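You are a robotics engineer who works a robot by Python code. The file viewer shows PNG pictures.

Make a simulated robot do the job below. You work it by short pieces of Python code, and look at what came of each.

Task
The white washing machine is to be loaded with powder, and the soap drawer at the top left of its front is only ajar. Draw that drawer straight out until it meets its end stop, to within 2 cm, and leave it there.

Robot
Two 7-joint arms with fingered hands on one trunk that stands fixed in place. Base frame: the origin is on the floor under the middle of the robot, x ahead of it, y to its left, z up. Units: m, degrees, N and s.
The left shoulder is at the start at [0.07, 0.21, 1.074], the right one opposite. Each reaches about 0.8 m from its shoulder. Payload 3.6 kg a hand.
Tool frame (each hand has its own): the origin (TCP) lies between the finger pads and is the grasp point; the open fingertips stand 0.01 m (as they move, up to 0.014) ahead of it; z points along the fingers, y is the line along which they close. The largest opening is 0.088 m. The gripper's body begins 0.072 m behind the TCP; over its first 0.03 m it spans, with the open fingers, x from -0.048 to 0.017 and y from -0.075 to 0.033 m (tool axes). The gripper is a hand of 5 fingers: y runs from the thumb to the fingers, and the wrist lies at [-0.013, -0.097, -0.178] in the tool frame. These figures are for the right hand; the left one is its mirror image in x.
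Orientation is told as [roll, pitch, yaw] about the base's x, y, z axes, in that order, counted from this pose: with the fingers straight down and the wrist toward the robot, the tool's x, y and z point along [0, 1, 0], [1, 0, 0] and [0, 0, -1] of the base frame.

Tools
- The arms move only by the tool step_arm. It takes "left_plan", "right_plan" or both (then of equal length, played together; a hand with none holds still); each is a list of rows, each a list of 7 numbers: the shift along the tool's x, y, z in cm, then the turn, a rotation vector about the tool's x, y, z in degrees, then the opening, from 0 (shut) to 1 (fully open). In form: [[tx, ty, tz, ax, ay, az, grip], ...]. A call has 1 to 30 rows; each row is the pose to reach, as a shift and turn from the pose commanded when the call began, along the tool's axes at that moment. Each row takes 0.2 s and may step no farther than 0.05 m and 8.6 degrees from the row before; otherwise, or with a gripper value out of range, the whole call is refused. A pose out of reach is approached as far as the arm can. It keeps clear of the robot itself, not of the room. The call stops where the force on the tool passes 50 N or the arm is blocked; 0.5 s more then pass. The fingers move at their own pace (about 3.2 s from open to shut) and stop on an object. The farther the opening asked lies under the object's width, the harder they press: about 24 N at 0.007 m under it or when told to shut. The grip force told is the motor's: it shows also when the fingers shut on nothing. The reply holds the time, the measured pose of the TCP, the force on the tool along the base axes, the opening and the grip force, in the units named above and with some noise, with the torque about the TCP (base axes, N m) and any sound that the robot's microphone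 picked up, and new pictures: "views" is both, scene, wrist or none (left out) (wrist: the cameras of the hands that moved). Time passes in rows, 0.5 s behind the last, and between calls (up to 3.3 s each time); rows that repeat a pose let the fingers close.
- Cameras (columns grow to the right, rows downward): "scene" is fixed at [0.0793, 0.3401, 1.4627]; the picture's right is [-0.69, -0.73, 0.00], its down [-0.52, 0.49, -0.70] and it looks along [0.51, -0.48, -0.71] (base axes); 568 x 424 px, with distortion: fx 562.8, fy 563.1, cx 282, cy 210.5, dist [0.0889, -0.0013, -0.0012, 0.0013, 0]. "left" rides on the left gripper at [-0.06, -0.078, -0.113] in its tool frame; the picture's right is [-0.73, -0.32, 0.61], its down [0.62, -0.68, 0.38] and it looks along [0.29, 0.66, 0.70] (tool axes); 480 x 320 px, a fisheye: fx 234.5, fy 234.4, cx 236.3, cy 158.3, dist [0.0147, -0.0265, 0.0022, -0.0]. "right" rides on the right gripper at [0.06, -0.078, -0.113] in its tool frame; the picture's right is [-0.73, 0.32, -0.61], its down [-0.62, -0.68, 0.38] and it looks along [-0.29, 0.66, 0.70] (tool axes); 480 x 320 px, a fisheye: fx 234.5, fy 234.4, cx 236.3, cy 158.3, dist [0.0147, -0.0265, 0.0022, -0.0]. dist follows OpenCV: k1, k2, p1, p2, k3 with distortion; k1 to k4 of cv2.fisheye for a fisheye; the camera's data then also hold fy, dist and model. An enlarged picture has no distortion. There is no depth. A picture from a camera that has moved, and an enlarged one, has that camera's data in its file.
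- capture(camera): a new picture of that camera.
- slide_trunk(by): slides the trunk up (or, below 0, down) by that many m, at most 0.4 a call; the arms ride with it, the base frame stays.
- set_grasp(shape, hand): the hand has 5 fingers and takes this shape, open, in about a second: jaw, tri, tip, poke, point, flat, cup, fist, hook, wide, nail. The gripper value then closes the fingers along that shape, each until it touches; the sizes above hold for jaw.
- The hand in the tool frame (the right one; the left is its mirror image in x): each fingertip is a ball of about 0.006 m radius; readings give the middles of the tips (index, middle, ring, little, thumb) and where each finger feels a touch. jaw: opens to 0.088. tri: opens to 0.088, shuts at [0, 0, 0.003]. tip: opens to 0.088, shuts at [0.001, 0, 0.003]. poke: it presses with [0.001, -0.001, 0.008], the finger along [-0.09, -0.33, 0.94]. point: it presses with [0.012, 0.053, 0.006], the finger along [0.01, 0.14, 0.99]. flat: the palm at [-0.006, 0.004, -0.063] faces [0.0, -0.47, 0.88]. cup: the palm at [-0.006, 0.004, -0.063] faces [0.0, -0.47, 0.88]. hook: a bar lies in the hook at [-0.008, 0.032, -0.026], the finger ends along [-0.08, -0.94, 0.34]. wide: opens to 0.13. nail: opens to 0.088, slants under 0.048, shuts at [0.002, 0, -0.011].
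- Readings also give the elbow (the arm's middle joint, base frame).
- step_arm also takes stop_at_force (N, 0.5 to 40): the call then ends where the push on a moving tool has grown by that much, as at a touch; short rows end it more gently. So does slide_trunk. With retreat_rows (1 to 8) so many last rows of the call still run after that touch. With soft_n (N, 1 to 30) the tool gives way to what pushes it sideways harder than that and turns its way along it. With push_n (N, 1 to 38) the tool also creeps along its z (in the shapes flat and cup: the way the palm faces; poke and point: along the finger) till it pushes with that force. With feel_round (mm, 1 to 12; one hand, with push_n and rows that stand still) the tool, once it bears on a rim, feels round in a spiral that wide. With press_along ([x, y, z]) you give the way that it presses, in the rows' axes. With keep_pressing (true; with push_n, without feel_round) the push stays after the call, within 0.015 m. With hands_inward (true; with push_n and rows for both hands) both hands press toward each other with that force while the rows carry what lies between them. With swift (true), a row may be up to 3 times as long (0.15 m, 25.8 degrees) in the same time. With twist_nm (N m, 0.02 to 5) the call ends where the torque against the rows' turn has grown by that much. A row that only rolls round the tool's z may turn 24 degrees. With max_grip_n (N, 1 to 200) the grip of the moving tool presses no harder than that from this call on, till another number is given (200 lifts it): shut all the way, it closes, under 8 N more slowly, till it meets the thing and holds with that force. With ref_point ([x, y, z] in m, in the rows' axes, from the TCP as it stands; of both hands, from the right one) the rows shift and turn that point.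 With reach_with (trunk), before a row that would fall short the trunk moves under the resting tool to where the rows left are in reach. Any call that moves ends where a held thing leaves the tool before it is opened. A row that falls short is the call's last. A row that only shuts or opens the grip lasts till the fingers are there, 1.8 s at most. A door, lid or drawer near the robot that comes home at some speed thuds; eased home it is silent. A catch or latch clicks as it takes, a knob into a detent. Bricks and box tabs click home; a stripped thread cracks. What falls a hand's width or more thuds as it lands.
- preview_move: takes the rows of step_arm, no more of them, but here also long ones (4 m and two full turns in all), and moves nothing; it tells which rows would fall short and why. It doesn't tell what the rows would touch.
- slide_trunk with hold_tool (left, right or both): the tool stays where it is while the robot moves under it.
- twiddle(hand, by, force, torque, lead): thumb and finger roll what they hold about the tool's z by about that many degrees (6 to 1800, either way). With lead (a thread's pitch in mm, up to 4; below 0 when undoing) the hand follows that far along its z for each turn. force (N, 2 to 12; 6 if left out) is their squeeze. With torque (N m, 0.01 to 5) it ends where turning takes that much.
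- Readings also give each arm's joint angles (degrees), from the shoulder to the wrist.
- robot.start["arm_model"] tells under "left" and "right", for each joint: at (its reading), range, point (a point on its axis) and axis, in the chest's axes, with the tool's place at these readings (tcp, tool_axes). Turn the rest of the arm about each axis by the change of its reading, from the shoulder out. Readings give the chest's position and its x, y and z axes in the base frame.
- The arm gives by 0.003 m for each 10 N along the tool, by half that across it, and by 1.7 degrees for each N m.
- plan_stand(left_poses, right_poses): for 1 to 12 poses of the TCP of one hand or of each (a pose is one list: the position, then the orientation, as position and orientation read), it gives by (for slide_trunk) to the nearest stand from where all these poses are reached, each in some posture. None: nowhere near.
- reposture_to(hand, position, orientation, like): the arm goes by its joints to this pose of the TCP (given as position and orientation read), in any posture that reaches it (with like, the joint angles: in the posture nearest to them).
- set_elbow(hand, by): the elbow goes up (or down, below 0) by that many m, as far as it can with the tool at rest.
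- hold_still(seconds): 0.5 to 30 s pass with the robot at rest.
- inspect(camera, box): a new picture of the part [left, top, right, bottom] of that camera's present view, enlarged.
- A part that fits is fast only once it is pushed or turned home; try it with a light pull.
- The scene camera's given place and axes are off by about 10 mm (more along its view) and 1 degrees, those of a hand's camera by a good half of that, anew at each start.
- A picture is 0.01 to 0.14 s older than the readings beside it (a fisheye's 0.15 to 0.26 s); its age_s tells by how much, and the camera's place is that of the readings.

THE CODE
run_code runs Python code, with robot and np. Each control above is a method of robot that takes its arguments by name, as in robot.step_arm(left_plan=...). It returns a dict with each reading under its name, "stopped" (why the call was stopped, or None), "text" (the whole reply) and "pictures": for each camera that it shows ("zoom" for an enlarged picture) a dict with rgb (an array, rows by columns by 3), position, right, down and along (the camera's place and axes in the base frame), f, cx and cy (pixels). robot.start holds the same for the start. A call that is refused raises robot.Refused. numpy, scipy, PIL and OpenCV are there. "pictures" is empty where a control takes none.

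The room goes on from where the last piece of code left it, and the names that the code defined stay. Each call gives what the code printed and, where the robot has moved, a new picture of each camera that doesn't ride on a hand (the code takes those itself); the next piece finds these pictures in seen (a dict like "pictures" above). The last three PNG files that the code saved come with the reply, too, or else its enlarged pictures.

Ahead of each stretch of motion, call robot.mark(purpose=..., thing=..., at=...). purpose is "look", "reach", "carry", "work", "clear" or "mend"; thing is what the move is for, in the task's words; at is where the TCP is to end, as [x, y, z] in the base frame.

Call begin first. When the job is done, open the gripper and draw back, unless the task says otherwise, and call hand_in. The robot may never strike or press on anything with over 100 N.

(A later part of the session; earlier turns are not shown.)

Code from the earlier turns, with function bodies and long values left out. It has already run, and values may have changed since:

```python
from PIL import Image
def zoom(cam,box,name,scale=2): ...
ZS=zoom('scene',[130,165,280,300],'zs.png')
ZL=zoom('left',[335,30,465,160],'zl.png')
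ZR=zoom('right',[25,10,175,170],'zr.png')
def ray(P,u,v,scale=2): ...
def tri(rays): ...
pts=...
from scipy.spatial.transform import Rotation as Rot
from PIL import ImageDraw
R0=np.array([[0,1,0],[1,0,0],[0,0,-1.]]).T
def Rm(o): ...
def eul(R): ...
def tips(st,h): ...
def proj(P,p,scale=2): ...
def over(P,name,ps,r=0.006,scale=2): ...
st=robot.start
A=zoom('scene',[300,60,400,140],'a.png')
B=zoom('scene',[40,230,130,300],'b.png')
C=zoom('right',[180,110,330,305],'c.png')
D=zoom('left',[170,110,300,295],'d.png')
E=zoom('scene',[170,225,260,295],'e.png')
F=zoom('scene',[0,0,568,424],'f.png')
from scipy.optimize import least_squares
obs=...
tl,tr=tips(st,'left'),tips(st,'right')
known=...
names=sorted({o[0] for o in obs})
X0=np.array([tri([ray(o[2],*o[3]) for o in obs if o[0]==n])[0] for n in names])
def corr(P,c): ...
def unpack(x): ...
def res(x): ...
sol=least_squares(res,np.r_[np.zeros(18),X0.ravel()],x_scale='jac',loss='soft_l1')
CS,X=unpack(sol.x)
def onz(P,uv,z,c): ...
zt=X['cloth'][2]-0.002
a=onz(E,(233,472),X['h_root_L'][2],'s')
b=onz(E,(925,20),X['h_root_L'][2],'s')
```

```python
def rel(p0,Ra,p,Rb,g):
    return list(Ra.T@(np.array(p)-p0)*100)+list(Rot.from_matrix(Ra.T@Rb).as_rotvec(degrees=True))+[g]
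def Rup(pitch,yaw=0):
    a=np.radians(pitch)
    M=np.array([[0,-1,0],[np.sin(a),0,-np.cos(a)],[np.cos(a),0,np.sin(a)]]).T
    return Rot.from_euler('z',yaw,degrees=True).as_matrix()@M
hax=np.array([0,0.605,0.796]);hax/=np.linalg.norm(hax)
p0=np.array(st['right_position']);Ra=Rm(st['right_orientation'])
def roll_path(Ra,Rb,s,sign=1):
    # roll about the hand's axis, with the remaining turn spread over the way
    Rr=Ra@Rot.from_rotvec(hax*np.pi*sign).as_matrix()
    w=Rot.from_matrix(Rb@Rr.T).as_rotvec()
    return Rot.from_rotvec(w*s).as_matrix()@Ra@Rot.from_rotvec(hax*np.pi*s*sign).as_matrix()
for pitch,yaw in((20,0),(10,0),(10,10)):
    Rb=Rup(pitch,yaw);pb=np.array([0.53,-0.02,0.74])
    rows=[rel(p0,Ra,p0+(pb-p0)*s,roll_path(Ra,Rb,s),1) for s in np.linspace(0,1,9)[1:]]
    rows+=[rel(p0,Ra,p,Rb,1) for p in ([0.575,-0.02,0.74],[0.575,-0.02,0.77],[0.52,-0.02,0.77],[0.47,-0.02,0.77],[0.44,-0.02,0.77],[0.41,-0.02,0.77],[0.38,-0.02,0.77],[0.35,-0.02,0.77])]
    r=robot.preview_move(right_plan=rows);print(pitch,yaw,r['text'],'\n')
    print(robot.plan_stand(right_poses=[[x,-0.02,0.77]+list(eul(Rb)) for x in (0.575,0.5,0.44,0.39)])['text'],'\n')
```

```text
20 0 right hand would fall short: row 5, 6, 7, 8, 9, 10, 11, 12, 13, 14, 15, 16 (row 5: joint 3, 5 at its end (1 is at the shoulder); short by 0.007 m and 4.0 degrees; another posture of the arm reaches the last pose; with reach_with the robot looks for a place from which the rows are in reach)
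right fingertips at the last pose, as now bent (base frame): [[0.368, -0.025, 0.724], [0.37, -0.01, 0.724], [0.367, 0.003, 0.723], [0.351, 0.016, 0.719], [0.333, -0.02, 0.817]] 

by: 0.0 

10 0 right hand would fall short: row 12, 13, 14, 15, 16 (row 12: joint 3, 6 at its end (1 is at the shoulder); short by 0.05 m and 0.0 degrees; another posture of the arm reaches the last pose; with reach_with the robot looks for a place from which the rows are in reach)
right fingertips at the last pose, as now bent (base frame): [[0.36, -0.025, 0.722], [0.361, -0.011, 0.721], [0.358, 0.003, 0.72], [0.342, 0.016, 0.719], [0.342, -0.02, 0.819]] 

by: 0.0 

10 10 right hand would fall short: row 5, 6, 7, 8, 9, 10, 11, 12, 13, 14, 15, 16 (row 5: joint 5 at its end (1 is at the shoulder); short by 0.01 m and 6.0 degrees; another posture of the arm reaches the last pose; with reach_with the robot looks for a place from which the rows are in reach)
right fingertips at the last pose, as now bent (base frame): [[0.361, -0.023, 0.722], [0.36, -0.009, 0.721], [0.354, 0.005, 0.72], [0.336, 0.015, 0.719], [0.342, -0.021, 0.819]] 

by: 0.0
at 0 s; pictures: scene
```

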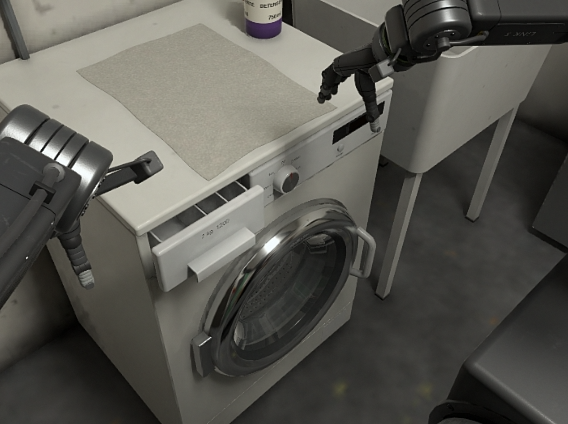

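```python
AM=robot.start['arm_model'];CP=np.array(st['chest position']);CA=np.array(st['chest axes']).T
def fk(h,q,dz=0,full=False):
    m=AM[h];Rt=np.eye(3);t=np.zeros(3);P=[];Ax=[]
    for i in range(7):
        a=np.array(m['axis'][i]);a=a/np.linalg.norm(a);p=np.array(m['point'][i])
        P.append(Rt@p+t);Ax.append(Rt@a)
        th=np.radians(q[i]-m['at'][i]);K=np.array([[0,-a[2],a[1]],[a[2],0,-a[0]],[-a[1],a[0],0]])
        Ri=np.eye(3)+np.sin(th)*K+(1-np.cos(th))*K@K
        t=t+Rt@(p-Ri@p);Rt=Rt@Ri
    c=CP+[0,0,dz]
    p=c+CA@(Rt@np.array(m['tcp'])+t);Rr=CA@Rt@np.array(m['tool_axes']).T
    if full: return p,Rr,c+np.array(P)@CA.T,np.array(Ax)@CA.T
    return p,Rr
LIM=np.array(AM['right']['range'])
def ik(h,p,Rd,q0,dz=0,it=60,center=0.0):
    q=np.array(q0,float)
    for k in range(it):
        pp,Rr,P,Ax=fk(h,q,dz,True)
        e=np.r_[p-pp,0.3*Rot.from_matrix(Rd@Rr.T).as_rotvec()]
        J=np.r_[np.cross(Ax,pp-P).T,0.3*Ax.T]
        Ji=J.T@np.linalg.inv(J@J.T+1e-4*np.eye(6))
        dq=np.degrees(Ji@e)
        if center and k<it-8:
            g=np.exp(-(q-LIM[:,0])/12)-np.exp(-(LIM[:,1]-q)/12)
            dq+=(np.eye(7)-Ji@J)@g*center
        elif np.linalg.norm(e)<1e-4: break
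        dq*=min(1,20/max(abs(dq).max(),1e-9));q=np.clip(q+dq,LIM[:,0],LIM[:,1])
    return q,np.linalg.norm(e)
def marg(q): return np.minimum(q-LIM[:,0],LIM[:,1]-q).min()
rng=np.random.default_rng(0)
for h in('right','left'):
  for dz in (0,-0.1,-0.2):
    for x in(0.575,0.42):
        out=[]
        for n in range(25):
            q,e=ik(h,np.array([x,-0.02 if h=='right' else 0,0.77]),Rup(15),rng.uniform(LIM[:,0],LIM[:,1]),dz,it=90,center=15)
            if e<1e-3 and not any(abs(q-o).max()<15 for o in out): out.append(q)
        for q in out: print(h,dz,x,q.round(0),round(marg(q)),fk(h,q,dz,True)[2][3].round(2))
```

```text
right 0 0.575 [ 12.   1. -40.  94. 139.  54.  53.] 24 [ 0.16 -0.2   0.78]
right 0 0.575 [  15.    4.  -44.   94.  -39.  -57. -123.] 24 [ 0.17 -0.21  0.78]
right 0 0.42 [-15.   2. -44. 117. 122.  54.  51.] 25 [ 0.01 -0.2   0.77]
right 0 0.42 [ -14.    3.  -45.  117.  -58.  -56. -127.] 25 [ 0.01 -0.21  0.77]
right -0.1 0.575 [ 102.    6. -133.  107.   21.  -80.  -47.] 1 [ 0.37 -0.22  1.02]
right -0.1 0.575 [ 14.  -7. -34. 107. 146.  64.  33.] 16 [ 0.17 -0.16  0.69]
right -0.1 0.575 [ 106.    1. -139.  107. -156.   77.  139.] 4 [ 0.37 -0.2   1.04]
right -0.1 0.575 [  18.   -1.  -39.  107.  -32.  -68. -140.] 13 [ 0.19 -0.19  0.69]
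right -0.1 0.42 [ -13.   -5.  -46.  132.  -52.  -67. -148.] 12 [ 0.02 -0.16  0.67]
right -0.1 0.42 [-15.  -7. -45. 132. 128.  64.  29.] 12 [ 0.01 -0.15  0.68]
right -0.2 0.575 [ 121.    6. -133.  114.   35.  -73.  -48.] 8 [ 0.34 -0.22  1.02]
right -0.2 0.575 [ 122.    5. -134.  114. -145.   72.  133.] 9 [ 0.34 -0.22  1.02]
right -0.2 0.575 [  25.  -10.  -33.  114.  -29.  -81. -155.] 0 [ 0.22 -0.14  0.61]
right -0.2 0.575 [ 21. -16. -29. 114. 148.  77.  19.] 4 [ 0.2  -0.11  0.61]
right -0.2 0.42 [ 145.  -18. -131.  140.   53.  -77.  -13.] 4 [ 0.25 -0.09  1.1 ]
right -0.2 0.42 [ 142.  -15. -130.  140. -128.   81.  164.] 0 [ 0.26 -0.11  1.09]
right -0.2 0.42 [  -5.  -18.  -49.  140.  -52.  -81. -167.] 0 [ 0.06 -0.09  0.59]
right -0.2 0.42 [ -9. -22. -48. 140. 127.  77.  10.] 1 [ 0.04 -0.08  0.6 ]
left 0 0.575 [  19.    4.  -50.   92.  -39.  -60. -118.] 21 [0.19 0.21 0.79]
left 0 0.575 [  90.   -5. -142.   92. -163.   77.  142.] 1 [0.37 0.17 1.05]
left 0 0.575 [ 42.  15. -80.  92. -24. -74. -94.] 7 [0.28 0.26 0.85]
left 0 0.575 [ 14.  -2. -42.  92. 137.  55.  55.] 21 [0.16 0.18 0.78]
left 0 0.42 [ -13.    0.  -47.  114.  -60.  -57. -127.] 23 [0.02 0.19 0.77]
left 0 0.42 [-14.  -0. -46. 114. 120.  56.  53.] 23 [0.01 0.19 0.77]
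left -0.1 0.575 [ 15.  -8. -36. 105. 144.  65.  36.] 15 [0.17 0.15 0.69]
left -0.1 0.575 [ 106.   -2. -138.  105. -153.   77.  139.] 4 [0.37 0.18 1.04]
left -0.1 0.575 [ 103.    2. -134.  105.   24.  -79.  -46.] 2 [0.37 0.2  1.02]
left -0.1 0.42 [ -12.   -7.  -49.  128.  -55.  -67. -147.] 14 [0.03 0.15 0.67]
left -0.1 0.42 [-14.  -9. -47. 128. 125.  65.  31.] 14 [0.02 0.14 0.68]
left -0.2 0.575 [ 122.    1. -133.  111. -142.   72.  134.] 9 [0.34 0.2  1.02]
left -0.2 0.575 [ 122.    2. -132.  111.   38.  -73.  -47.] 8 [0.34 0.2  1.02]
left -0.2 0.575 [  26.  -12.  -35.  112.  -32.  -81. -153.] 0 [0.22 0.13 0.62]
left -0.2 0.42 [ -9. -23. -50. 136. 124.  77.  13.] 0 [0.05 0.07 0.6 ]
left -0.2 0.42 [  -5.  -20.  -51.  136.  -55.  -81. -165.] 0 [0.06 0.08 0.59]
left -0.2 0.42 [ 145.  -20. -129.  136.   56.  -77.  -15.] 3 [0.25 0.09 1.09]
left -0.2 0.42 [ 142.  -18. -128.  136. -125.   80.  162.] 1 [0.26 0.1  1.09]
at 0 s; pictures: none, as the robot has not moved
```

```python
np.set_printoptions(suppress=True,linewidth=170)
for h,qg in(('right',[0,4,-44,105,-48,-57,-125]),('left',[0,0,-44,105,130,55,55])):
    q0=np.array(st[h+'_joint angles'])
    q1,e=ik(h,np.array([0.50,-0.02 if h=='right' else 0,0.745]),Rup(15),qg,center=15);print(h,q1.round(1),e)
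    for s in np.linspace(0,1,11):
        p,Rr,P,_=fk(h,q0+(q1-q0)*s,0,True)
        sx=1 if h=='right' else -1
        print(round(s,1),'tcp',p.round(3),'fing',(p+Rr@[0,0.06,0]).round(3),'cam',(p+Rr@[0.06*sx,-0.078,-0.113]).round(3),'wr',P[5].round(2),'el',P[3].round(2))
for yaw in(0,):
  for x in (0.42,0.39,0.36,0.33,0.30):
    print(x,robot.plan_stand(right_poses=[[x,-0.02,0.77]+list(eul(Rup(15,yaw)))])['text'])
```

```text
right [   0.9    4.1  -44.2  103.   -49.5  -54.9 -122.1] 2.1624173973920006e-05
0.0 tcp [ 0.499 -0.206  0.978] fing [ 0.559 -0.206  0.978] cam [ 0.421 -0.146  1.091] wr [ 0.4  -0.22  1.16] el [ 0.24 -0.46  1.11]
0.1 tcp [ 0.486 -0.116  0.944] fing [ 0.545 -0.104  0.939] cam [ 0.414 -0.103  1.074] wr [ 0.42 -0.19  1.12] el [ 0.27 -0.44  1.08]
0.2 tcp [ 0.461 -0.032  0.93 ] fing [ 0.517 -0.01   0.924] cam [ 0.406 -0.068  1.065] wr [ 0.42 -0.16  1.08] el [ 0.29 -0.42  1.04]
0.3 tcp [0.436 0.037 0.938] fing [0.489 0.065 0.933] cam [ 0.402 -0.044  1.059] wr [ 0.43 -0.14  1.04] el [ 0.3 -0.4  1. ]
0.4 tcp [0.423 0.086 0.961] fing [0.475 0.114 0.957] cam [ 0.405 -0.032  1.053] wr [ 0.42 -0.11  1.  ] el [ 0.3  -0.38  0.96]
0.5 tcp [0.429 0.11  0.987] fing [0.483 0.136 0.982] cam [ 0.414 -0.03   1.039] wr [ 0.41 -0.09  0.96] el [ 0.29 -0.35  0.91]
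0.6 tcp [0.455 0.11  1.   ] fing [0.51  0.13  0.989] cam [ 0.425 -0.036  1.013] wr [ 0.4  -0.07  0.92] el [ 0.27 -0.32  0.87]
0.7 tcp [0.491 0.09  0.984] fing [0.546 0.103 0.963] cam [ 0.433 -0.048  0.972] wr [ 0.38 -0.05  0.89] el [ 0.23 -0.3   0.83]
0.8 tcp [0.523 0.056 0.933] fing [0.572 0.062 0.898] cam [ 0.43  -0.061  0.917] wr [ 0.36 -0.03  0.85] el [ 0.19 -0.27  0.8 ]
0.9 tcp [0.531 0.016 0.849] fing [0.566 0.018 0.801] cam [ 0.41  -0.073  0.854] wr [ 0.33 -0.02  0.82] el [ 0.15 -0.24  0.78]
1.0 tcp [ 0.5   -0.02   0.745] fing [ 0.516 -0.02   0.687] cam [ 0.371 -0.08   0.791] wr [ 0.3  -0.01  0.79] el [ 0.1  -0.21  0.77]
left [  0.7   0.  -44.1 100.3 127.7  54.3  57.6] 2.3426454843137396e-05
0.0 tcp [0.496 0.236 1.018] fing [0.556 0.237 1.018] cam [0.418 0.176 1.131] wr [0.4  0.25 1.2 ] el [0.18 0.44 1.25]
0.1 tcp [0.504 0.267 1.   ] fing [0.564 0.275 1.   ] cam [0.429 0.24  1.127] wr [0.4  0.33 1.16] el [0.15 0.48 1.2 ]
0.2 tcp [0.511 0.292 0.979] fing [0.57  0.307 0.978] cam [0.432 0.3   1.106] wr [0.39 0.39 1.11] el [0.12 0.51 1.14]
0.3 tcp [0.518 0.312 0.954] fing [0.574 0.334 0.949] cam [0.429 0.349 1.069] wr [0.38 0.43 1.04] el [0.1  0.52 1.07]
0.4 tcp [0.524 0.324 0.922] fing [0.576 0.352 0.911] cam [0.423 0.381 1.016] wr [0.36 0.44 0.96] el [0.08 0.51 1.  ]
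0.5 tcp [0.529 0.323 0.881] fing [0.576 0.355 0.863] cam [0.414 0.389 0.953] wr [0.35 0.41 0.89] el [0.07 0.49 0.94]
0.6 tcp [0.531 0.305 0.835] fing [0.573 0.337 0.806] cam [0.407 0.369 0.889] wr [0.34 0.36 0.82] el [0.06 0.45 0.88]
0.7 tcp [0.531 0.262 0.789] fing [0.567 0.29  0.75 ] cam [0.4   0.32  0.831] wr [0.33 0.28 0.77] el [0.06 0.39 0.83]
0.8 tcp [0.527 0.194 0.753] fing [0.557 0.215 0.705] cam [0.393 0.248 0.791] wr [0.32 0.19 0.75] el [0.07 0.33 0.79]
0.9 tcp [0.518 0.104 0.735] fing [0.541 0.115 0.681] cam [0.384 0.157 0.777] wr [0.32 0.09 0.76] el [0.08 0.26 0.77]
1.0 tcp [0.5   0.    0.745] fing [0.516 0.    0.687] cam [0.371 0.06  0.791] wr [ 0.3  -0.01  0.79] el [0.09 0.19 0.77]
0.42 by: 0.0
0.39 by: 0.0
0.36 by: 0.0
0.33 by: 0.0
0.3 by: 0.0
at 0 s; pictures: scene
```

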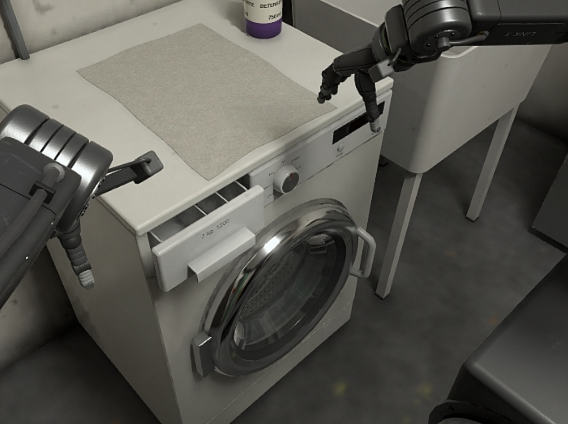

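```python
p0=np.array(st['left_position']);Ra=Rm(st['left_orientation']);q0=np.array(st['left_joint angles'])
for pitch in(15,20):
  Rb=Rup(pitch);pb=np.array([0.53,-0.01,0.735])
  q1,e=ik('left',pb,Rb,[0,0,-44,105,130,55,55],center=15)
  tail=[rel(p0,Ra,p,Rb,1) for p in ([0.575,-0.01,0.735],[0.575,-0.01,0.77],[0.52,-0.01,0.77],[0.47,-0.01,0.77],[0.44,-0.01,0.77],[0.41,-0.01,0.77],[0.38,-0.01,0.77],[0.35,-0.01,0.77])]
  ss=np.linspace(0,1,21)[1:]
  for name,f in (('roll',lambda s:(p0+(pb-p0)*s,roll_path(Ra,Rb,s,-1))),
               ('jointR',lambda s:(p0+(pb-p0)*s,fk('left',q0+(q1-q0)*s)[1])),
               ('half',lambda s:((p0+(pb-p0)*s+fk('left',q0+(q1-q0)*s)[0])/2,fk('left',q0+(q1-q0)*s)[1])),
               ('joint',lambda s:fk('left',q0+(q1-q0)*s))):
    poses=[f(s) for s in ss]
    tot=sum(np.degrees(Rot.from_matrix(a[1].T@b[1]).magnitude()) for a,b in zip([(p0,Ra)]+poses,poses))
    r=robot.preview_move(left_plan=[rel(p0,Ra,*P,1) for P in poses]+tail);print(pitch,name,round(tot),r['text'].split('\n')[0])
print({k:v for k,v in r.items() if k!='text'})
```

```text
15 roll 183 left hand would fall short: row 9, 10, 11, 12, 13, 14, 15, 16, 17, 18, 19, 20, 21, 22, 23, 24, 25, 26, 27, 28 (row 9: joint 1, 7 at its end (1 is at the shoulder); short by 0.02 m and 10.0 degrees; another posture of the arm reaches the last pose; with reach_with the robot looks for a place from which the rows are in reach)
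15 jointR 189 left hand would fall short: row 7, 8, 9, 10, 11, 12, 13, 14, 15, 16, 17, 18, 19, 20, 21, 22, 23, 24, 25, 26, 27, 28 (row 7: joint 1, 7 at its end (1 is at the shoulder); short by 0.012 m and 6.0 degrees; another posture of the arm reaches the last pose; with reach_with the robot looks for a place from which the rows are in reach)
15 half 189 left hand would fall short: row 8, 9, 10, 11, 12, 13, 14, 15, 16, 17, 18, 19, 20, 21, 22, 23, 24, 25, 26, 27, 28 (row 8: joint 1, 7 at its end (1 is at the shoulder); short by 0.015 m and 9.0 degrees; another posture of the arm reaches the last pose; with reach_with the robot looks for a place from which the rows are in reach)
15 joint 189 left hand would fall short: row 21 (row 21: joint 5 at its end (1 is at the shoulder); short by 0.037 m and 294.0 degrees; another posture of the arm reaches the last pose; with reach_with the robot looks for a place from which the rows are in reach)
20 roll 183 left hand would fall short: row 8, 9, 10, 11, 12, 13, 14, 15, 16, 17, 18, 19, 20, 21, 22, 23, 24, 25, 26, 27, 28 (row 8: joint 1, 7 at its end (1 is at the shoulder); short by 0.003 m and 1.0 degrees; another posture of the arm reaches the last pose; with reach_with the robot looks for a place from which the rows are in reach)
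20 jointR 186 left hand would fall short: row 7, 8, 9, 10, 11, 12, 13, 14, 15, 16, 17, 18, 19, 20, 21, 22, 23, 24, 25, 26, 27, 28 (row 7: joint 1, 7 at its end (1 is at the shoulder); short by 0.009 m and 5.0 degrees; another posture of the arm reaches the last pose; with reach_with the robot looks for a place from which the rows are in reach)
20 half 186 left hand would fall short: row 8, 9, 10, 11, 12, 13, 14, 15, 16, 17, 18, 19, 20, 21, 22, 23, 24, 25, 26, 27, 28 (row 8: joint 1, 7 at its end (1 is at the shoulder); short by 0.013 m and 7.0 degrees; another posture of the arm reaches the last pose; with reach_with the robot looks for a place from which the rows are in reach)
20 joint 186 left hand would fall short: row 21 (row 21: joint 5 at its end (1 is at the shoulder); short by 0.037 m and 286.0 degrees; another posture of the arm reaches the last pose; with reach_with the robot looks for a place from which the rows are in reach)
{'stopped': None, 'left hand would fall short': 'row 21 (row 21: joint 5 at its end (1 is at the shoulder); short by 0.037 m and 286.0 degrees; another posture of the arm reaches the last pose; with reach_with the robot looks for a place from which the rows are in reach)', 'left fingertips at the last pose, as now bent (base frame)': [[0.368, -0.005, 0.725], [0.369, -0.019, 0.724], [0.366, -0.033, 0.723], [0.351, -0.046, 0.719], [0.333, -0.01, 0.817]], 'pictures': {}}
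at 0 s; pictures: scene
```

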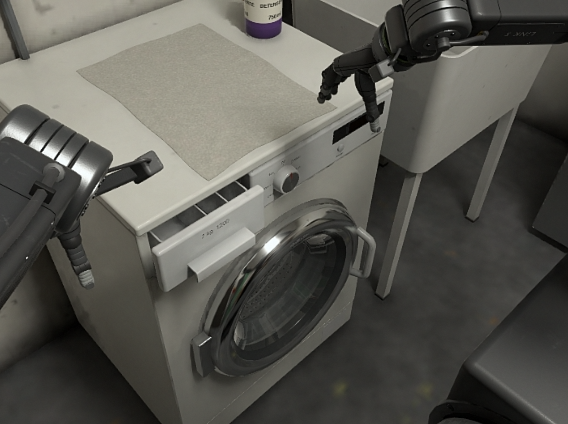

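```python
print('left wall',onz(D,(208,662),0,'l'),onz(D,(255,958),0,'l'))
robot.mark(purpose='reach',thing='soap drawer',at=[0.51,0.0,0.735])
r=robot.set_grasp(shape='hook',hand='left');print(r['text'])
G=zoom('left',[110,80,300,260],'g.png'); over(corr(G,CS['l']),'g.png',tips(r,'left'))
```

```text
left wall [1.18455544 1.37287457 0.        ] [0.78443871 1.3748627  0.        ]
time: 1.6
left_position: [0.4986, 0.2365, 1.0173]
left_orientation: [0.0, 0.1, 0.0]
left_contact_force: [-0.2, -0.2, 0.1]
left_ft_torque: [-0.02, 0.01, 0.0]
left_gripper_width: 0.0401
left_grip_force: 0.1
left_shape: hook
left_fingertips: [[-0.0065, 0.0299, -0.0135], [0.0092, 0.0318, -0.0084], [0.0241, 0.0297, -0.0104], [0.0396, 0.0211, -0.0231], [-0.0408, 0.0412, -0.0353]]
left_joint angles: [-26.5, 128.6, 36.4, 119.2, 89.3, -54.2, 60.3]
left_elbow: [0.1834, 0.4386, 1.2481]
right_position: [0.5001, -0.2069, 0.9779]
right_orientation: [0.0, 0.1, -0.1]
right_contact_force: [-0.2, 0.1, -0.8]
right_ft_torque: [0.01, 0.03, 0.01]
right_gripper_width: 0.0878
right_grip_force: 0.1
right_shape: jaw
right_fingertips: [[0.0045, 0.0484, 0.002], [-0.0091, 0.0501, 0.0029], [-0.0236, 0.0501, -0.0007], [-0.036, 0.0479, -0.0163], [-0.0003, -0.0505, 0.0015]]
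right_joint angles: [100.6, 60.0, -86.0, 121.9, -111.3, 81.0, -116.9]
right_elbow: [0.2453, -0.4633, 1.1058]
trunk travel left (down, up): [-0.609, 0.331]
chest position: [0.0023, 0.0002, 1.0735]
chest axes: [[1.0, 0.0, -0.0024], [0.0, 1.0, 0.0], [0.0024, 0.0, 1.0]]
g.png (480, 480, 3) {'position': array([0.4206, 0.176 , 1.1298]), 'right': array([-0.3242, -0.7262, -0.6063]), 'down': array([-0.6828,  0.6232, -0.3814]), 'along': array([ 0.6548,  0.2904, -0.6979]), 'f': 509.8, 'cx': 328.1, 'cy': 206.1, 'age_s': 0.247}
at 2 s; pictures: scene, g.png
```

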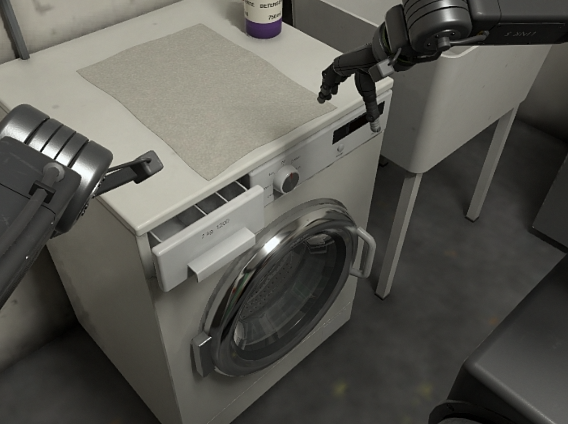

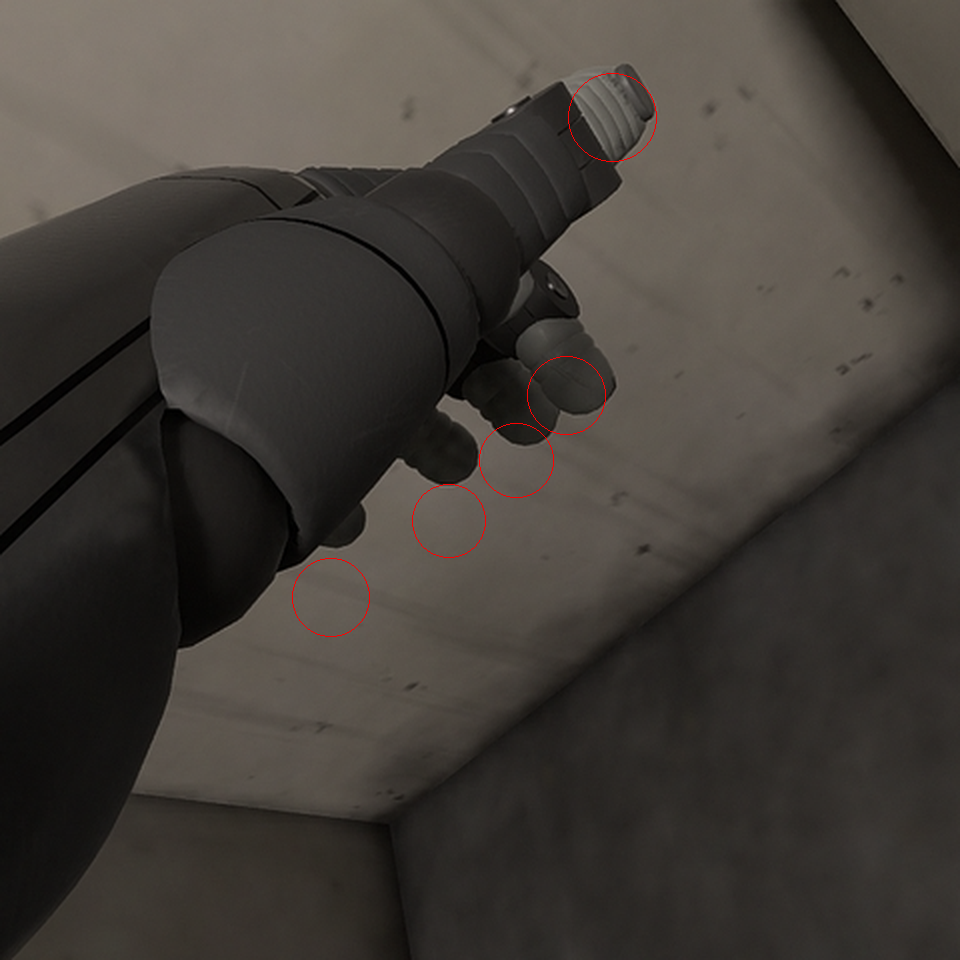

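```python
c=robot.capture(camera='left');print(c['text'])
G=zoom('left',[110,80,300,260],'g.png'); over(corr(G,CS['l']),'g.png',tips(r,'left'))
def onx(P,uv,x,c):
    o,d=ray(corr(P,CS[c]),*uv);return o+d*(x-o[0])/d[0]
for uv in((660,392),(600,405),(540,443),(480,510),(440,572),(405,655)): print('rim',onx(F,uv,0.63,'s').round(3))
for uv in((640,425),(590,450),(545,487),(490,555),(455,625)): print('chrome',onx(F,uv,0.59,'s').round(3))
Rb=Rup(18,-5);TF=np.array(r['left_fingertips']);print((TF@Rb.T).round(4),eul(Rb))
pb=np.array([0.515,-0.04,0.76])
q1,e=ik('left',pb,Rb,[0,0,-44,105,130,55,55],center=15);print(q1,e)
for s in np.linspace(0,1,11):
    p,Rr,P,_=fk('left',q0+(q1-q0)*s,0,True)
    u=(pb-p0)/np.linalg.norm(pb-p0)
    print(round(s,1),'tcp',p.round(3),'fing',(p+Rr@[0,0.062,-0.015]).round(3),'wr',P[5].round(2),'el',P[3].round(2),np.linalg.norm(np.cross(p-p0,u)).round(3))
q=q1
for x in(0.575,0.5,0.45,0.4,0.36):
    q,e=ik('left',np.array([x,-0.04,0.785]),Rb,q,center=15);print(x,q.round(0),fk('left',q,0,True)[2][[3,5]].round(2).tolist())
print(robot.plan_stand(left_poses=[[x,-0.04,0.785]+list(eul(Rb)) for x in (0.575,0.5,0.44,0.39,0.35)])['text'])
```

```text
taken
g.png (480, 480, 3) {'position': array([0.4206, 0.176 , 1.1298]), 'right': array([-0.3242, -0.7262, -0.6063]), 'down': array([-0.6828,  0.6232, -0.3814]), 'along': array([ 0.6548,  0.2904, -0.6979]), 'f': 509.8, 'cx': 328.1, 'cy': 206.1, 'age_s': 0.247}
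rim [ 0.63  -0.34   0.626]
rim [ 0.63  -0.249  0.668]
rim [ 0.63  -0.167  0.671]
rim [ 0.63  -0.09   0.635]
rim [ 0.63  -0.037  0.586]
rim [0.63  0.016 0.498]
chrome [ 0.59  -0.265  0.658]
chrome [ 0.59  -0.195  0.672]
chrome [ 0.59  -0.137  0.664]
chrome [ 0.59  -0.067  0.623]
chrome [ 0.59  -0.02   0.557]
[[-0.003   0.0068 -0.0326]
 [ 0.001  -0.0093 -0.0328]
 [-0.0028 -0.0239 -0.0315]
 [-0.0188 -0.0381 -0.0272]
 [-0.0172  0.0425 -0.0501]] [180.  72.  -5.]
[  6.80464499  -0.61254188 -48.90894465  95.80460392 128.61627576  53.09454172  59.71304202] 2.2809836994995087e-05
0.0 tcp [0.496 0.236 1.018] fing [0.558 0.237 1.033] wr [0.4  0.25 1.2 ] el [0.18 0.44 1.25] 0.003
0.1 tcp [0.506 0.271 1.002] fing [0.567 0.285 1.016] wr [0.4  0.33 1.16] el [0.15 0.48 1.2 ] 0.035
0.2 tcp [0.515 0.3   0.982] fing [0.572 0.326 0.992] wr [0.39 0.4  1.11] el [0.12 0.51 1.14] 0.071
0.3 tcp [0.523 0.322 0.956] fing [0.575 0.358 0.958] wr [0.38 0.43 1.04] el [0.1  0.52 1.07] 0.106
0.4 tcp [0.531 0.333 0.921] fing [0.577 0.376 0.912] wr [0.36 0.44 0.96] el [0.08 0.51 1.  ] 0.14
0.5 tcp [0.537 0.329 0.877] fing [0.577 0.374 0.855] wr [0.35 0.42 0.88] el [0.07 0.48 0.93] 0.169
0.6 tcp [0.543 0.303 0.829] fing [0.576 0.345 0.794] wr [0.35 0.36 0.81] el [0.08 0.44 0.87] 0.187
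0.7 tcp [0.546 0.25  0.784] fing [0.572 0.284 0.737] wr [0.35 0.28 0.77] el [0.08 0.39 0.82] 0.184
0.8 tcp [0.546 0.171 0.752] fing [0.564 0.194 0.696] wr [0.34 0.18 0.75] el [0.1  0.33 0.79] 0.154
0.9 tcp [0.536 0.071 0.742] fing [0.548 0.082 0.68 ] wr [0.33 0.07 0.76] el [0.11 0.26 0.77] 0.092
1.0 tcp [ 0.515 -0.04   0.76 ] fing [ 0.52  -0.04   0.696] wr [ 0.32 -0.04  0.8 ] el [0.13 0.19 0.77] 0.0
0.575 [ 17.  -2. -47.  89. 137.  53.  57.] [[0.18, 0.18, 0.79], [0.38, -0.04, 0.82]]
0.5 [  4.  -2. -48. 102. 129.  55.  54.] [[0.11, 0.18, 0.77], [0.3, -0.04, 0.82]]
0.45 [ -5.  -1. -50. 109. 123.  55.  53.] [[0.06, 0.18, 0.77], [0.25, -0.04, 0.82]]
0.4 [-14.  -1. -52. 114. 116.  54.  54.] [[0.01, 0.18, 0.77], [0.2, -0.04, 0.82]]
0.36 [-21.   0. -54. 117. 109.  54.  56.] [[-0.03, 0.19, 0.78], [0.16, -0.04, 0.82]]
by: 0.0
at 2 s; pictures: scene, g.png
```

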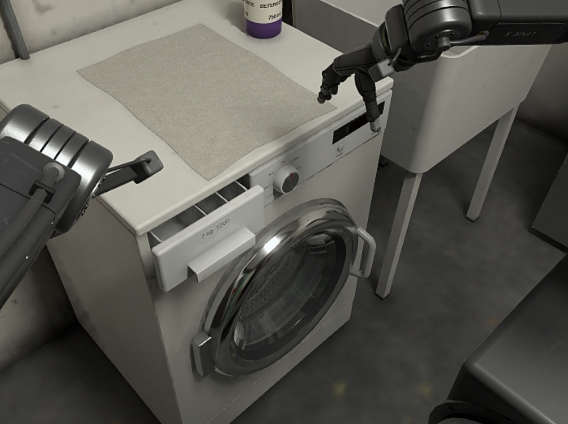

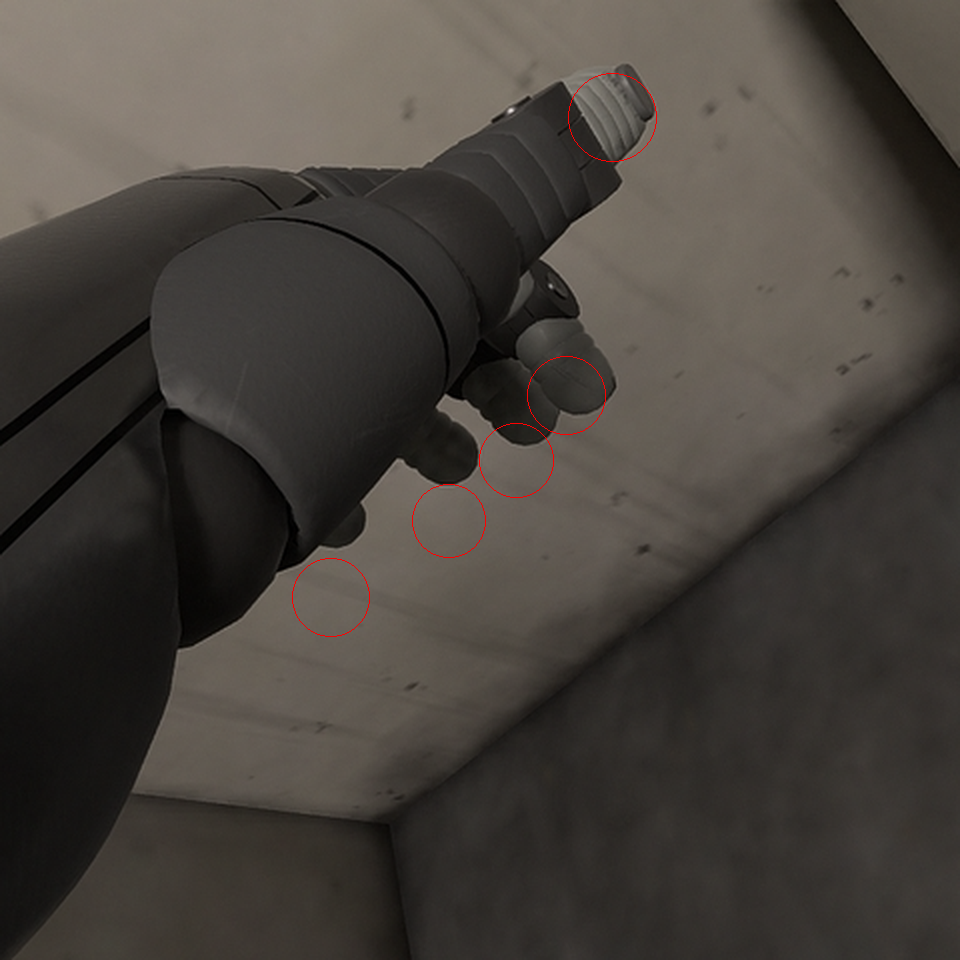

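```python
pb=np.array([0.50,-0.035,0.76])
q1,e=ik('left',pb,Rb,[0,0,-44,105,130,55,55],center=15)
robot.mark(purpose='reach',thing='soap drawer',at=pb.tolist())
try:
    r=robot.reposture_to(hand='left',position=pb.tolist(),orientation=eul(Rb).tolist(),like=q1.tolist());print(r['text'])
except robot.Refused as e: print('refused',e)
HP=[X[k] for k in('h_root_L','h_root_R','h_bot_L','h_bot_R')]
def look(r,sb=[150,200,330,350],lb=[130,40,400,260],rb=[10,60,130,200]):
    out=[]
    for cam,b,n in(('scene',sb,'a.png'),('left',lb,'b.png'),('right',rb,'c.png')):
        Z=robot.inspect(camera=cam,box=b)['pictures']['zoom']
        im=Image.fromarray(Z['rgb']); im.resize((im.width*2,im.height*2),Image.LANCZOS).save(n)
        Q=corr(Z,CS[cam[0]]);over(Q,n,tips(r,'left'));over(Q,n,HP,r=0.001);out.append(Q)
    return out
V=look(r);print(tips(r,'left'))
```

```text
time: 5.8
left_position: [0.5002, -0.0348, 0.7602]
left_orientation: [179.5, 72.1, -5.5]
left_contact_force: [0.4, -0.3, 0.3]
left_ft_torque: [0.04, 0.0, 0.0]
left_gripper_width: 0.0399
left_grip_force: 0.0
left_shape: hook
left_fingertips: [[-0.0074, 0.0278, -0.0137], [0.0091, 0.0306, -0.0095], [0.024, 0.0276, -0.0133], [0.0389, 0.0178, -0.0256], [-0.0417, 0.0418, -0.0352]]
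left_joint angles: [6.9, 3.1, -52.8, 99.5, 129.2, 56.8, 62.3]
left_elbow: [0.1244, 0.2022, 0.768]
right_position: [0.5012, -0.208, 0.9765]
right_orientation: [0.1, 0.1, -0.1]
right_contact_force: [0.4, -0.5, 0.4]
right_ft_torque: [0.04, 0.02, 0.03]
right_gripper_width: 0.0878
right_grip_force: 0.1
right_shape: jaw
right_fingertips: [[0.0045, 0.0484, 0.002], [-0.0091, 0.0501, 0.0029], [-0.0236, 0.0501, -0.0007], [-0.036, 0.0479, -0.0163], [-0.0003, -0.0505, 0.0015]]
right_joint angles: [100.5, 60.0, -86.1, 121.8, -111.4, 80.9, -116.9]
right_elbow: [0.2449, -0.462, 1.1067]
trunk travel left (down, up): [-0.609, 0.331]
chest position: [0.0031, -0.0009, 1.0738]
chest axes: [[1.0, 0.0, -0.0021], [0.0, 1.0, 0.0012], [0.0021, -0.0012, 1.0]]
[[ 0.49636545 -0.02711694  0.7295152 ]
 [ 0.49975874 -0.04398254  0.72818584]
 [ 0.49393358 -0.0584233   0.72991268]
 [ 0.47796989 -0.07196234  0.73549793]
 [ 0.4832702   0.00841283  0.70949297]]
at 6 s; pictures: scene, a.png, b.png, c.png
```

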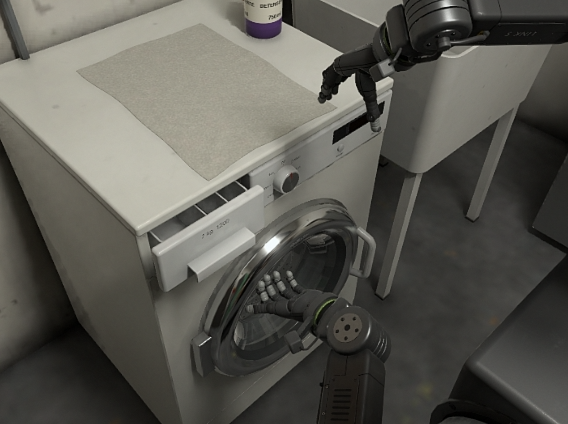

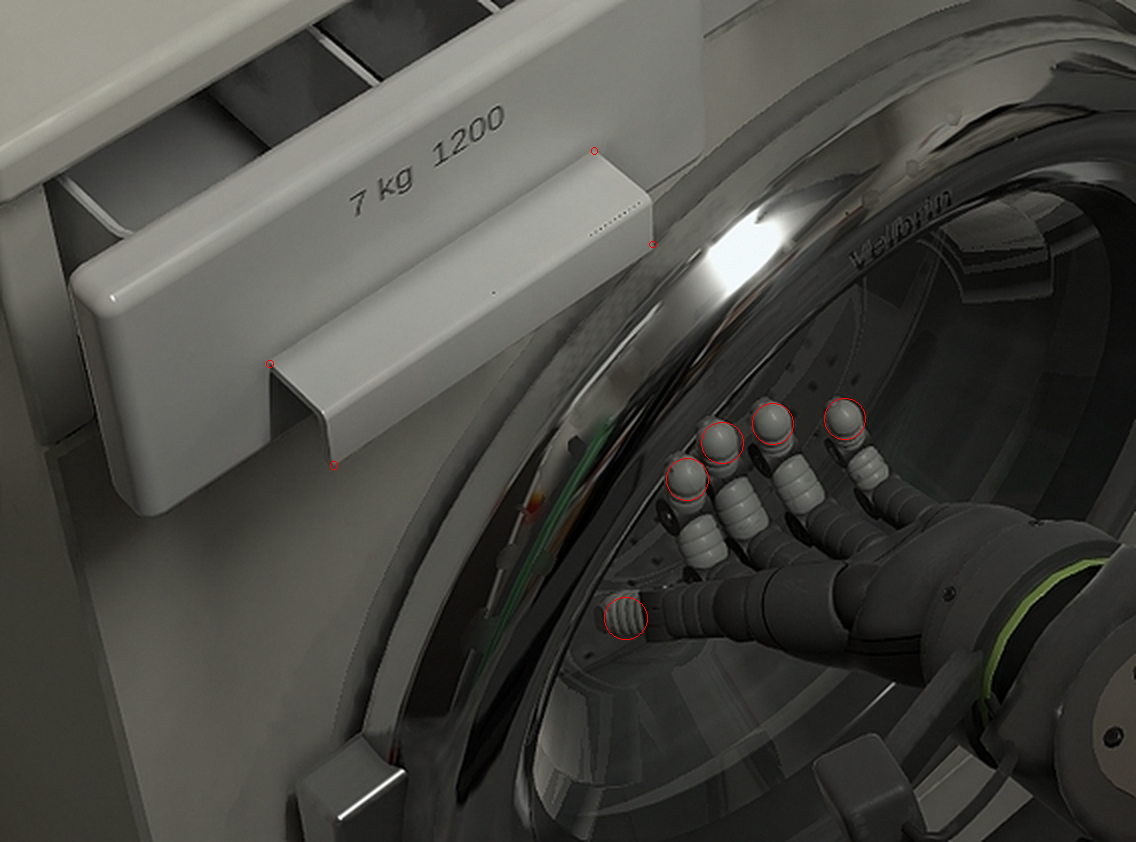

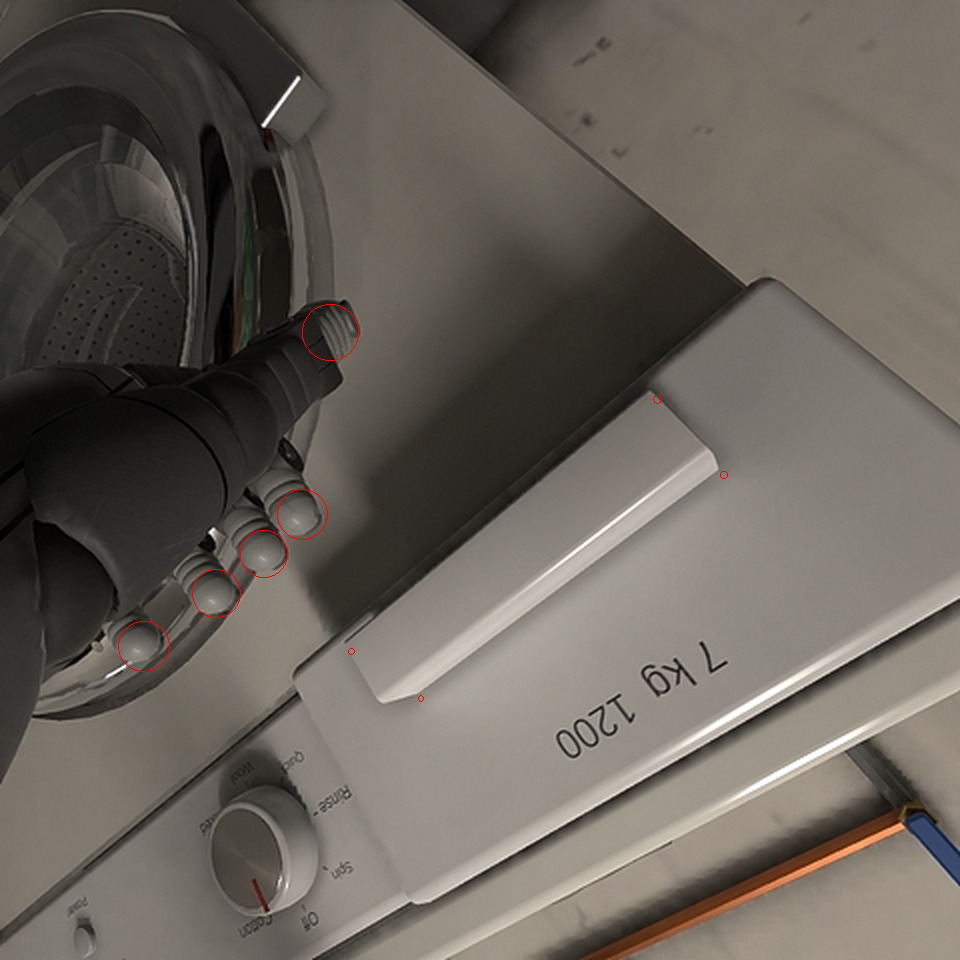

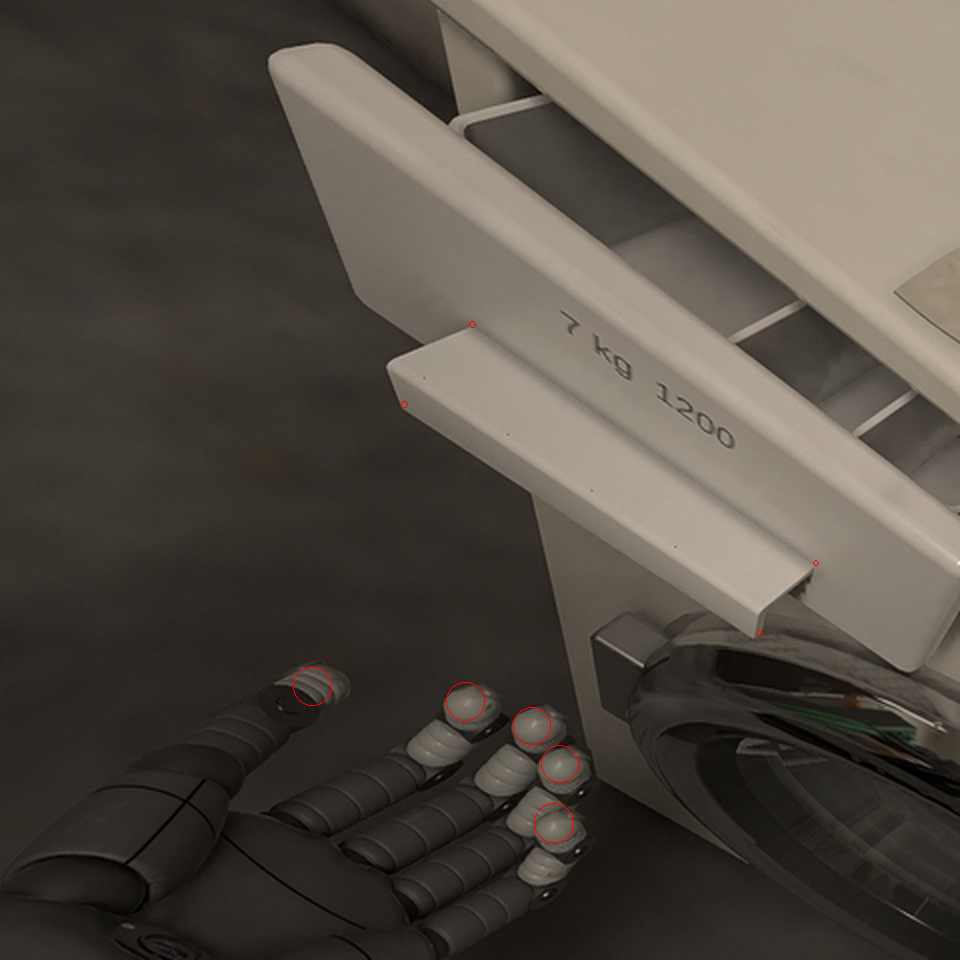

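```python
Rc=Rm(r['left_orientation']);side=-Rc[:,0]
for nm,a,c in(('iDIP',(668,517),(488,731)),('iPIP',(692,577),(438,777)),('lDIP',(835,450),(578,851))):
    o1,d1=ray(V[0],*a);o2,d2=ray(V[2],*c)
    print(nm,tri([(o1-side*0.006,d1),(o2+side*0.006,d2)]))
for nm,a,b,c in(('i',(687,478),(299,512),(467,703)),('m',(720,441),(262,550),(534,727)),('r',(772,423),(213,592),(561,766)),('l',(843,418),(141,643),(555,826)),('hbR',(653,245),(349,648),(757,636)),('hbL',(334,466),(652,392),(403,405))):
    print(nm,tri([ray(V[0],*a),ray(V[1],*b),ray(V[2],*c)]))
TF=np.array(r['left_fingertips'])
for pt,yw in((18,0),(12,0),(12,-2)): print(pt,yw,'\n',(TF@Rup(pt,yw).T).round(4))
pc=np.array(r['left_position'])
for pt in(18,12):
  print(robot.preview_move(left_plan=[rel(pc,Rc,p,Rup(pt,-1),1) for p in ([0.575,-0.042,0.76],[0.575,-0.042,0.785],[0.52,-0.042,0.785],[0.47,-0.042,0.785],[0.44,-0.042,0.785],[0.41,-0.042,0.785],[0.38,-0.042,0.785],[0.35,-0.042,0.785])])['text'])
```

```text
iDIP (array([ 0.49615228, -0.02696866,  0.71604432]), [0.0010694828752051695, 0.0010694828752053202])
iPIP (array([ 0.48122181, -0.02430575,  0.70354868]), [0.0024825601637483647, 0.0024825601637482324])
lDIP (array([ 0.47678333, -0.07422863,  0.72446142]), [0.0004327314323517676, 0.0004327314323518748])
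i (array([ 0.49659457, -0.02750632,  0.72862782]), [0.000531295750494907, 0.000351233411946564, 0.0002716909484261783])
m (array([ 0.50060147, -0.04430327,  0.72686229]), [0.0008648233404638417, 0.000495904862091544, 0.00047917063539751917])
r (array([ 0.49407196, -0.05896281,  0.72913771]), [0.0006472603307814638, 0.0003521581929679501, 0.0003413403359655538])
l (array([ 0.47815463, -0.07237393,  0.73445318]), [0.0008102505280003342, 0.00023675687700407648, 0.0006131349780461357])
hbR (array([ 0.55928942, -0.07077406,  0.74369602]), [0.0007495858355473487, 0.0003107335655788347, 0.0005595011624758333])
hbL (array([0.55921208, 0.04993087, 0.7429969 ]), [0.0009072756382502257, 0.000845861150820245, 0.0006549661918847983])
18 0 
 [[-0.0044  0.0074 -0.0307]
 [ 0.0004 -0.0091 -0.032 ]
 [-0.0041 -0.024  -0.0304]
 [-0.0188 -0.0389 -0.0248]
 [-0.0206  0.0417 -0.0506]]
12 0 
 [[-0.0076  0.0074 -0.03  ]
 [-0.0029 -0.0091 -0.0319]
 [-0.0073 -0.024  -0.0298]
 [-0.0213 -0.0389 -0.0227]
 [-0.0257  0.0417 -0.0482]]
12 -2 
 [[-0.0074  0.0077 -0.03  ]
 [-0.0032 -0.009  -0.0319]
 [-0.0081 -0.0237 -0.0298]
 [-0.0227 -0.0381 -0.0227]
 [-0.0243  0.0426 -0.0482]]
every row is in reach
left fingertips at the last pose, as now bent (base frame): [[0.345, -0.035, 0.753], [0.351, -0.051, 0.752], [0.345, -0.066, 0.755], [0.33, -0.081, 0.759], [0.33, 0.0, 0.735]]
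every row is in reach
left fingertips at the last pose, as now bent (base frame): [[0.342, -0.035, 0.754], [0.347, -0.051, 0.752], [0.342, -0.066, 0.755], [0.327, -0.081, 0.761], [0.325, 0.0, 0.737]]
at 6 s; pictures: scene
```

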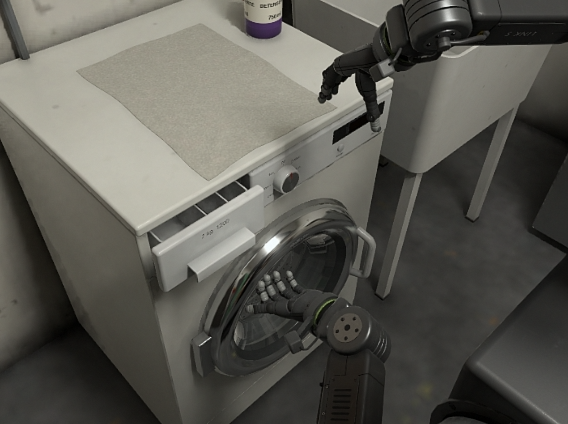

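```python
cmdp,cmdR=pb.copy(),Rb.copy()
def go(p,Rn,n,ease=True,**kw):
    global cmdp,cmdR
    p=np.array(p,float);w=Rot.from_matrix(cmdR.T@Rn).as_rotvec();rows=[]
    for s in np.linspace(0,1,n+1)[1:]:
        if ease: s=s*s*(3-2*s)
        rows.append(rel(cmdp,cmdR,cmdp+(p-cmdp)*s,cmdR@Rot.from_rotvec(w*s).as_matrix(),1))
    r=robot.step_arm(left_plan=rows,**kw)
    if r['stopped']: cmdp,cmdR=np.array(r['left_position']),Rm(r['left_orientation'])
    else: cmdp,cmdR=p,Rn
    print('\n'.join(l for l in r['text'].split('\n') if not l.startswith(('right','chest a','trunk'))),'\nstopped:',r['stopped']);print(tips(r,'left').round(4))
    return r
Rh=Rup(19,0)
robot.mark(purpose='reach',thing='soap drawer',at=[0.5745,-0.0415,0.783])
r=go([0.5745,-0.0415,0.762],Rh,6)
V=look(r,sb=[160,200,290,310],rb=[25,70,125,180])
```

```text
time: 7.5
left_position: [0.5748, -0.0413, 0.7624]
left_orientation: [-179.5, 71.0, 0.7]
left_contact_force: [0.6, 0.1, 0.4]
left_ft_torque: [-0.01, -0.02, 0.04]
left_gripper_width: 0.0399
left_grip_force: 0.1
left_shape: hook
left_fingertips: [[-0.0074, 0.0278, -0.0137], [0.0091, 0.0306, -0.0095], [0.024, 0.0276, -0.0133], [0.0389, 0.0178, -0.0256], [-0.0417, 0.0418, -0.0352]]
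left_joint angles: [21.5, -1.1, -54.9, 82.8, 131.9, 59.5, 71.2]
left_elbow: [0.1995, 0.1791, 0.7946]
left joints allow a turn about the tool's z of: [30.0, -110.0]
chest position: [0.0035, -0.0011, 1.0734] 
stopped: None
[[ 0.5709 -0.0338  0.7317]
 [ 0.5758 -0.0503  0.7303]
 [ 0.5713 -0.0652  0.7319]
 [ 0.5565 -0.0802  0.7371]
 [ 0.555   0.0005  0.7115]]
at 8 s; pictures: scene, a.png, b.png, c.png
```

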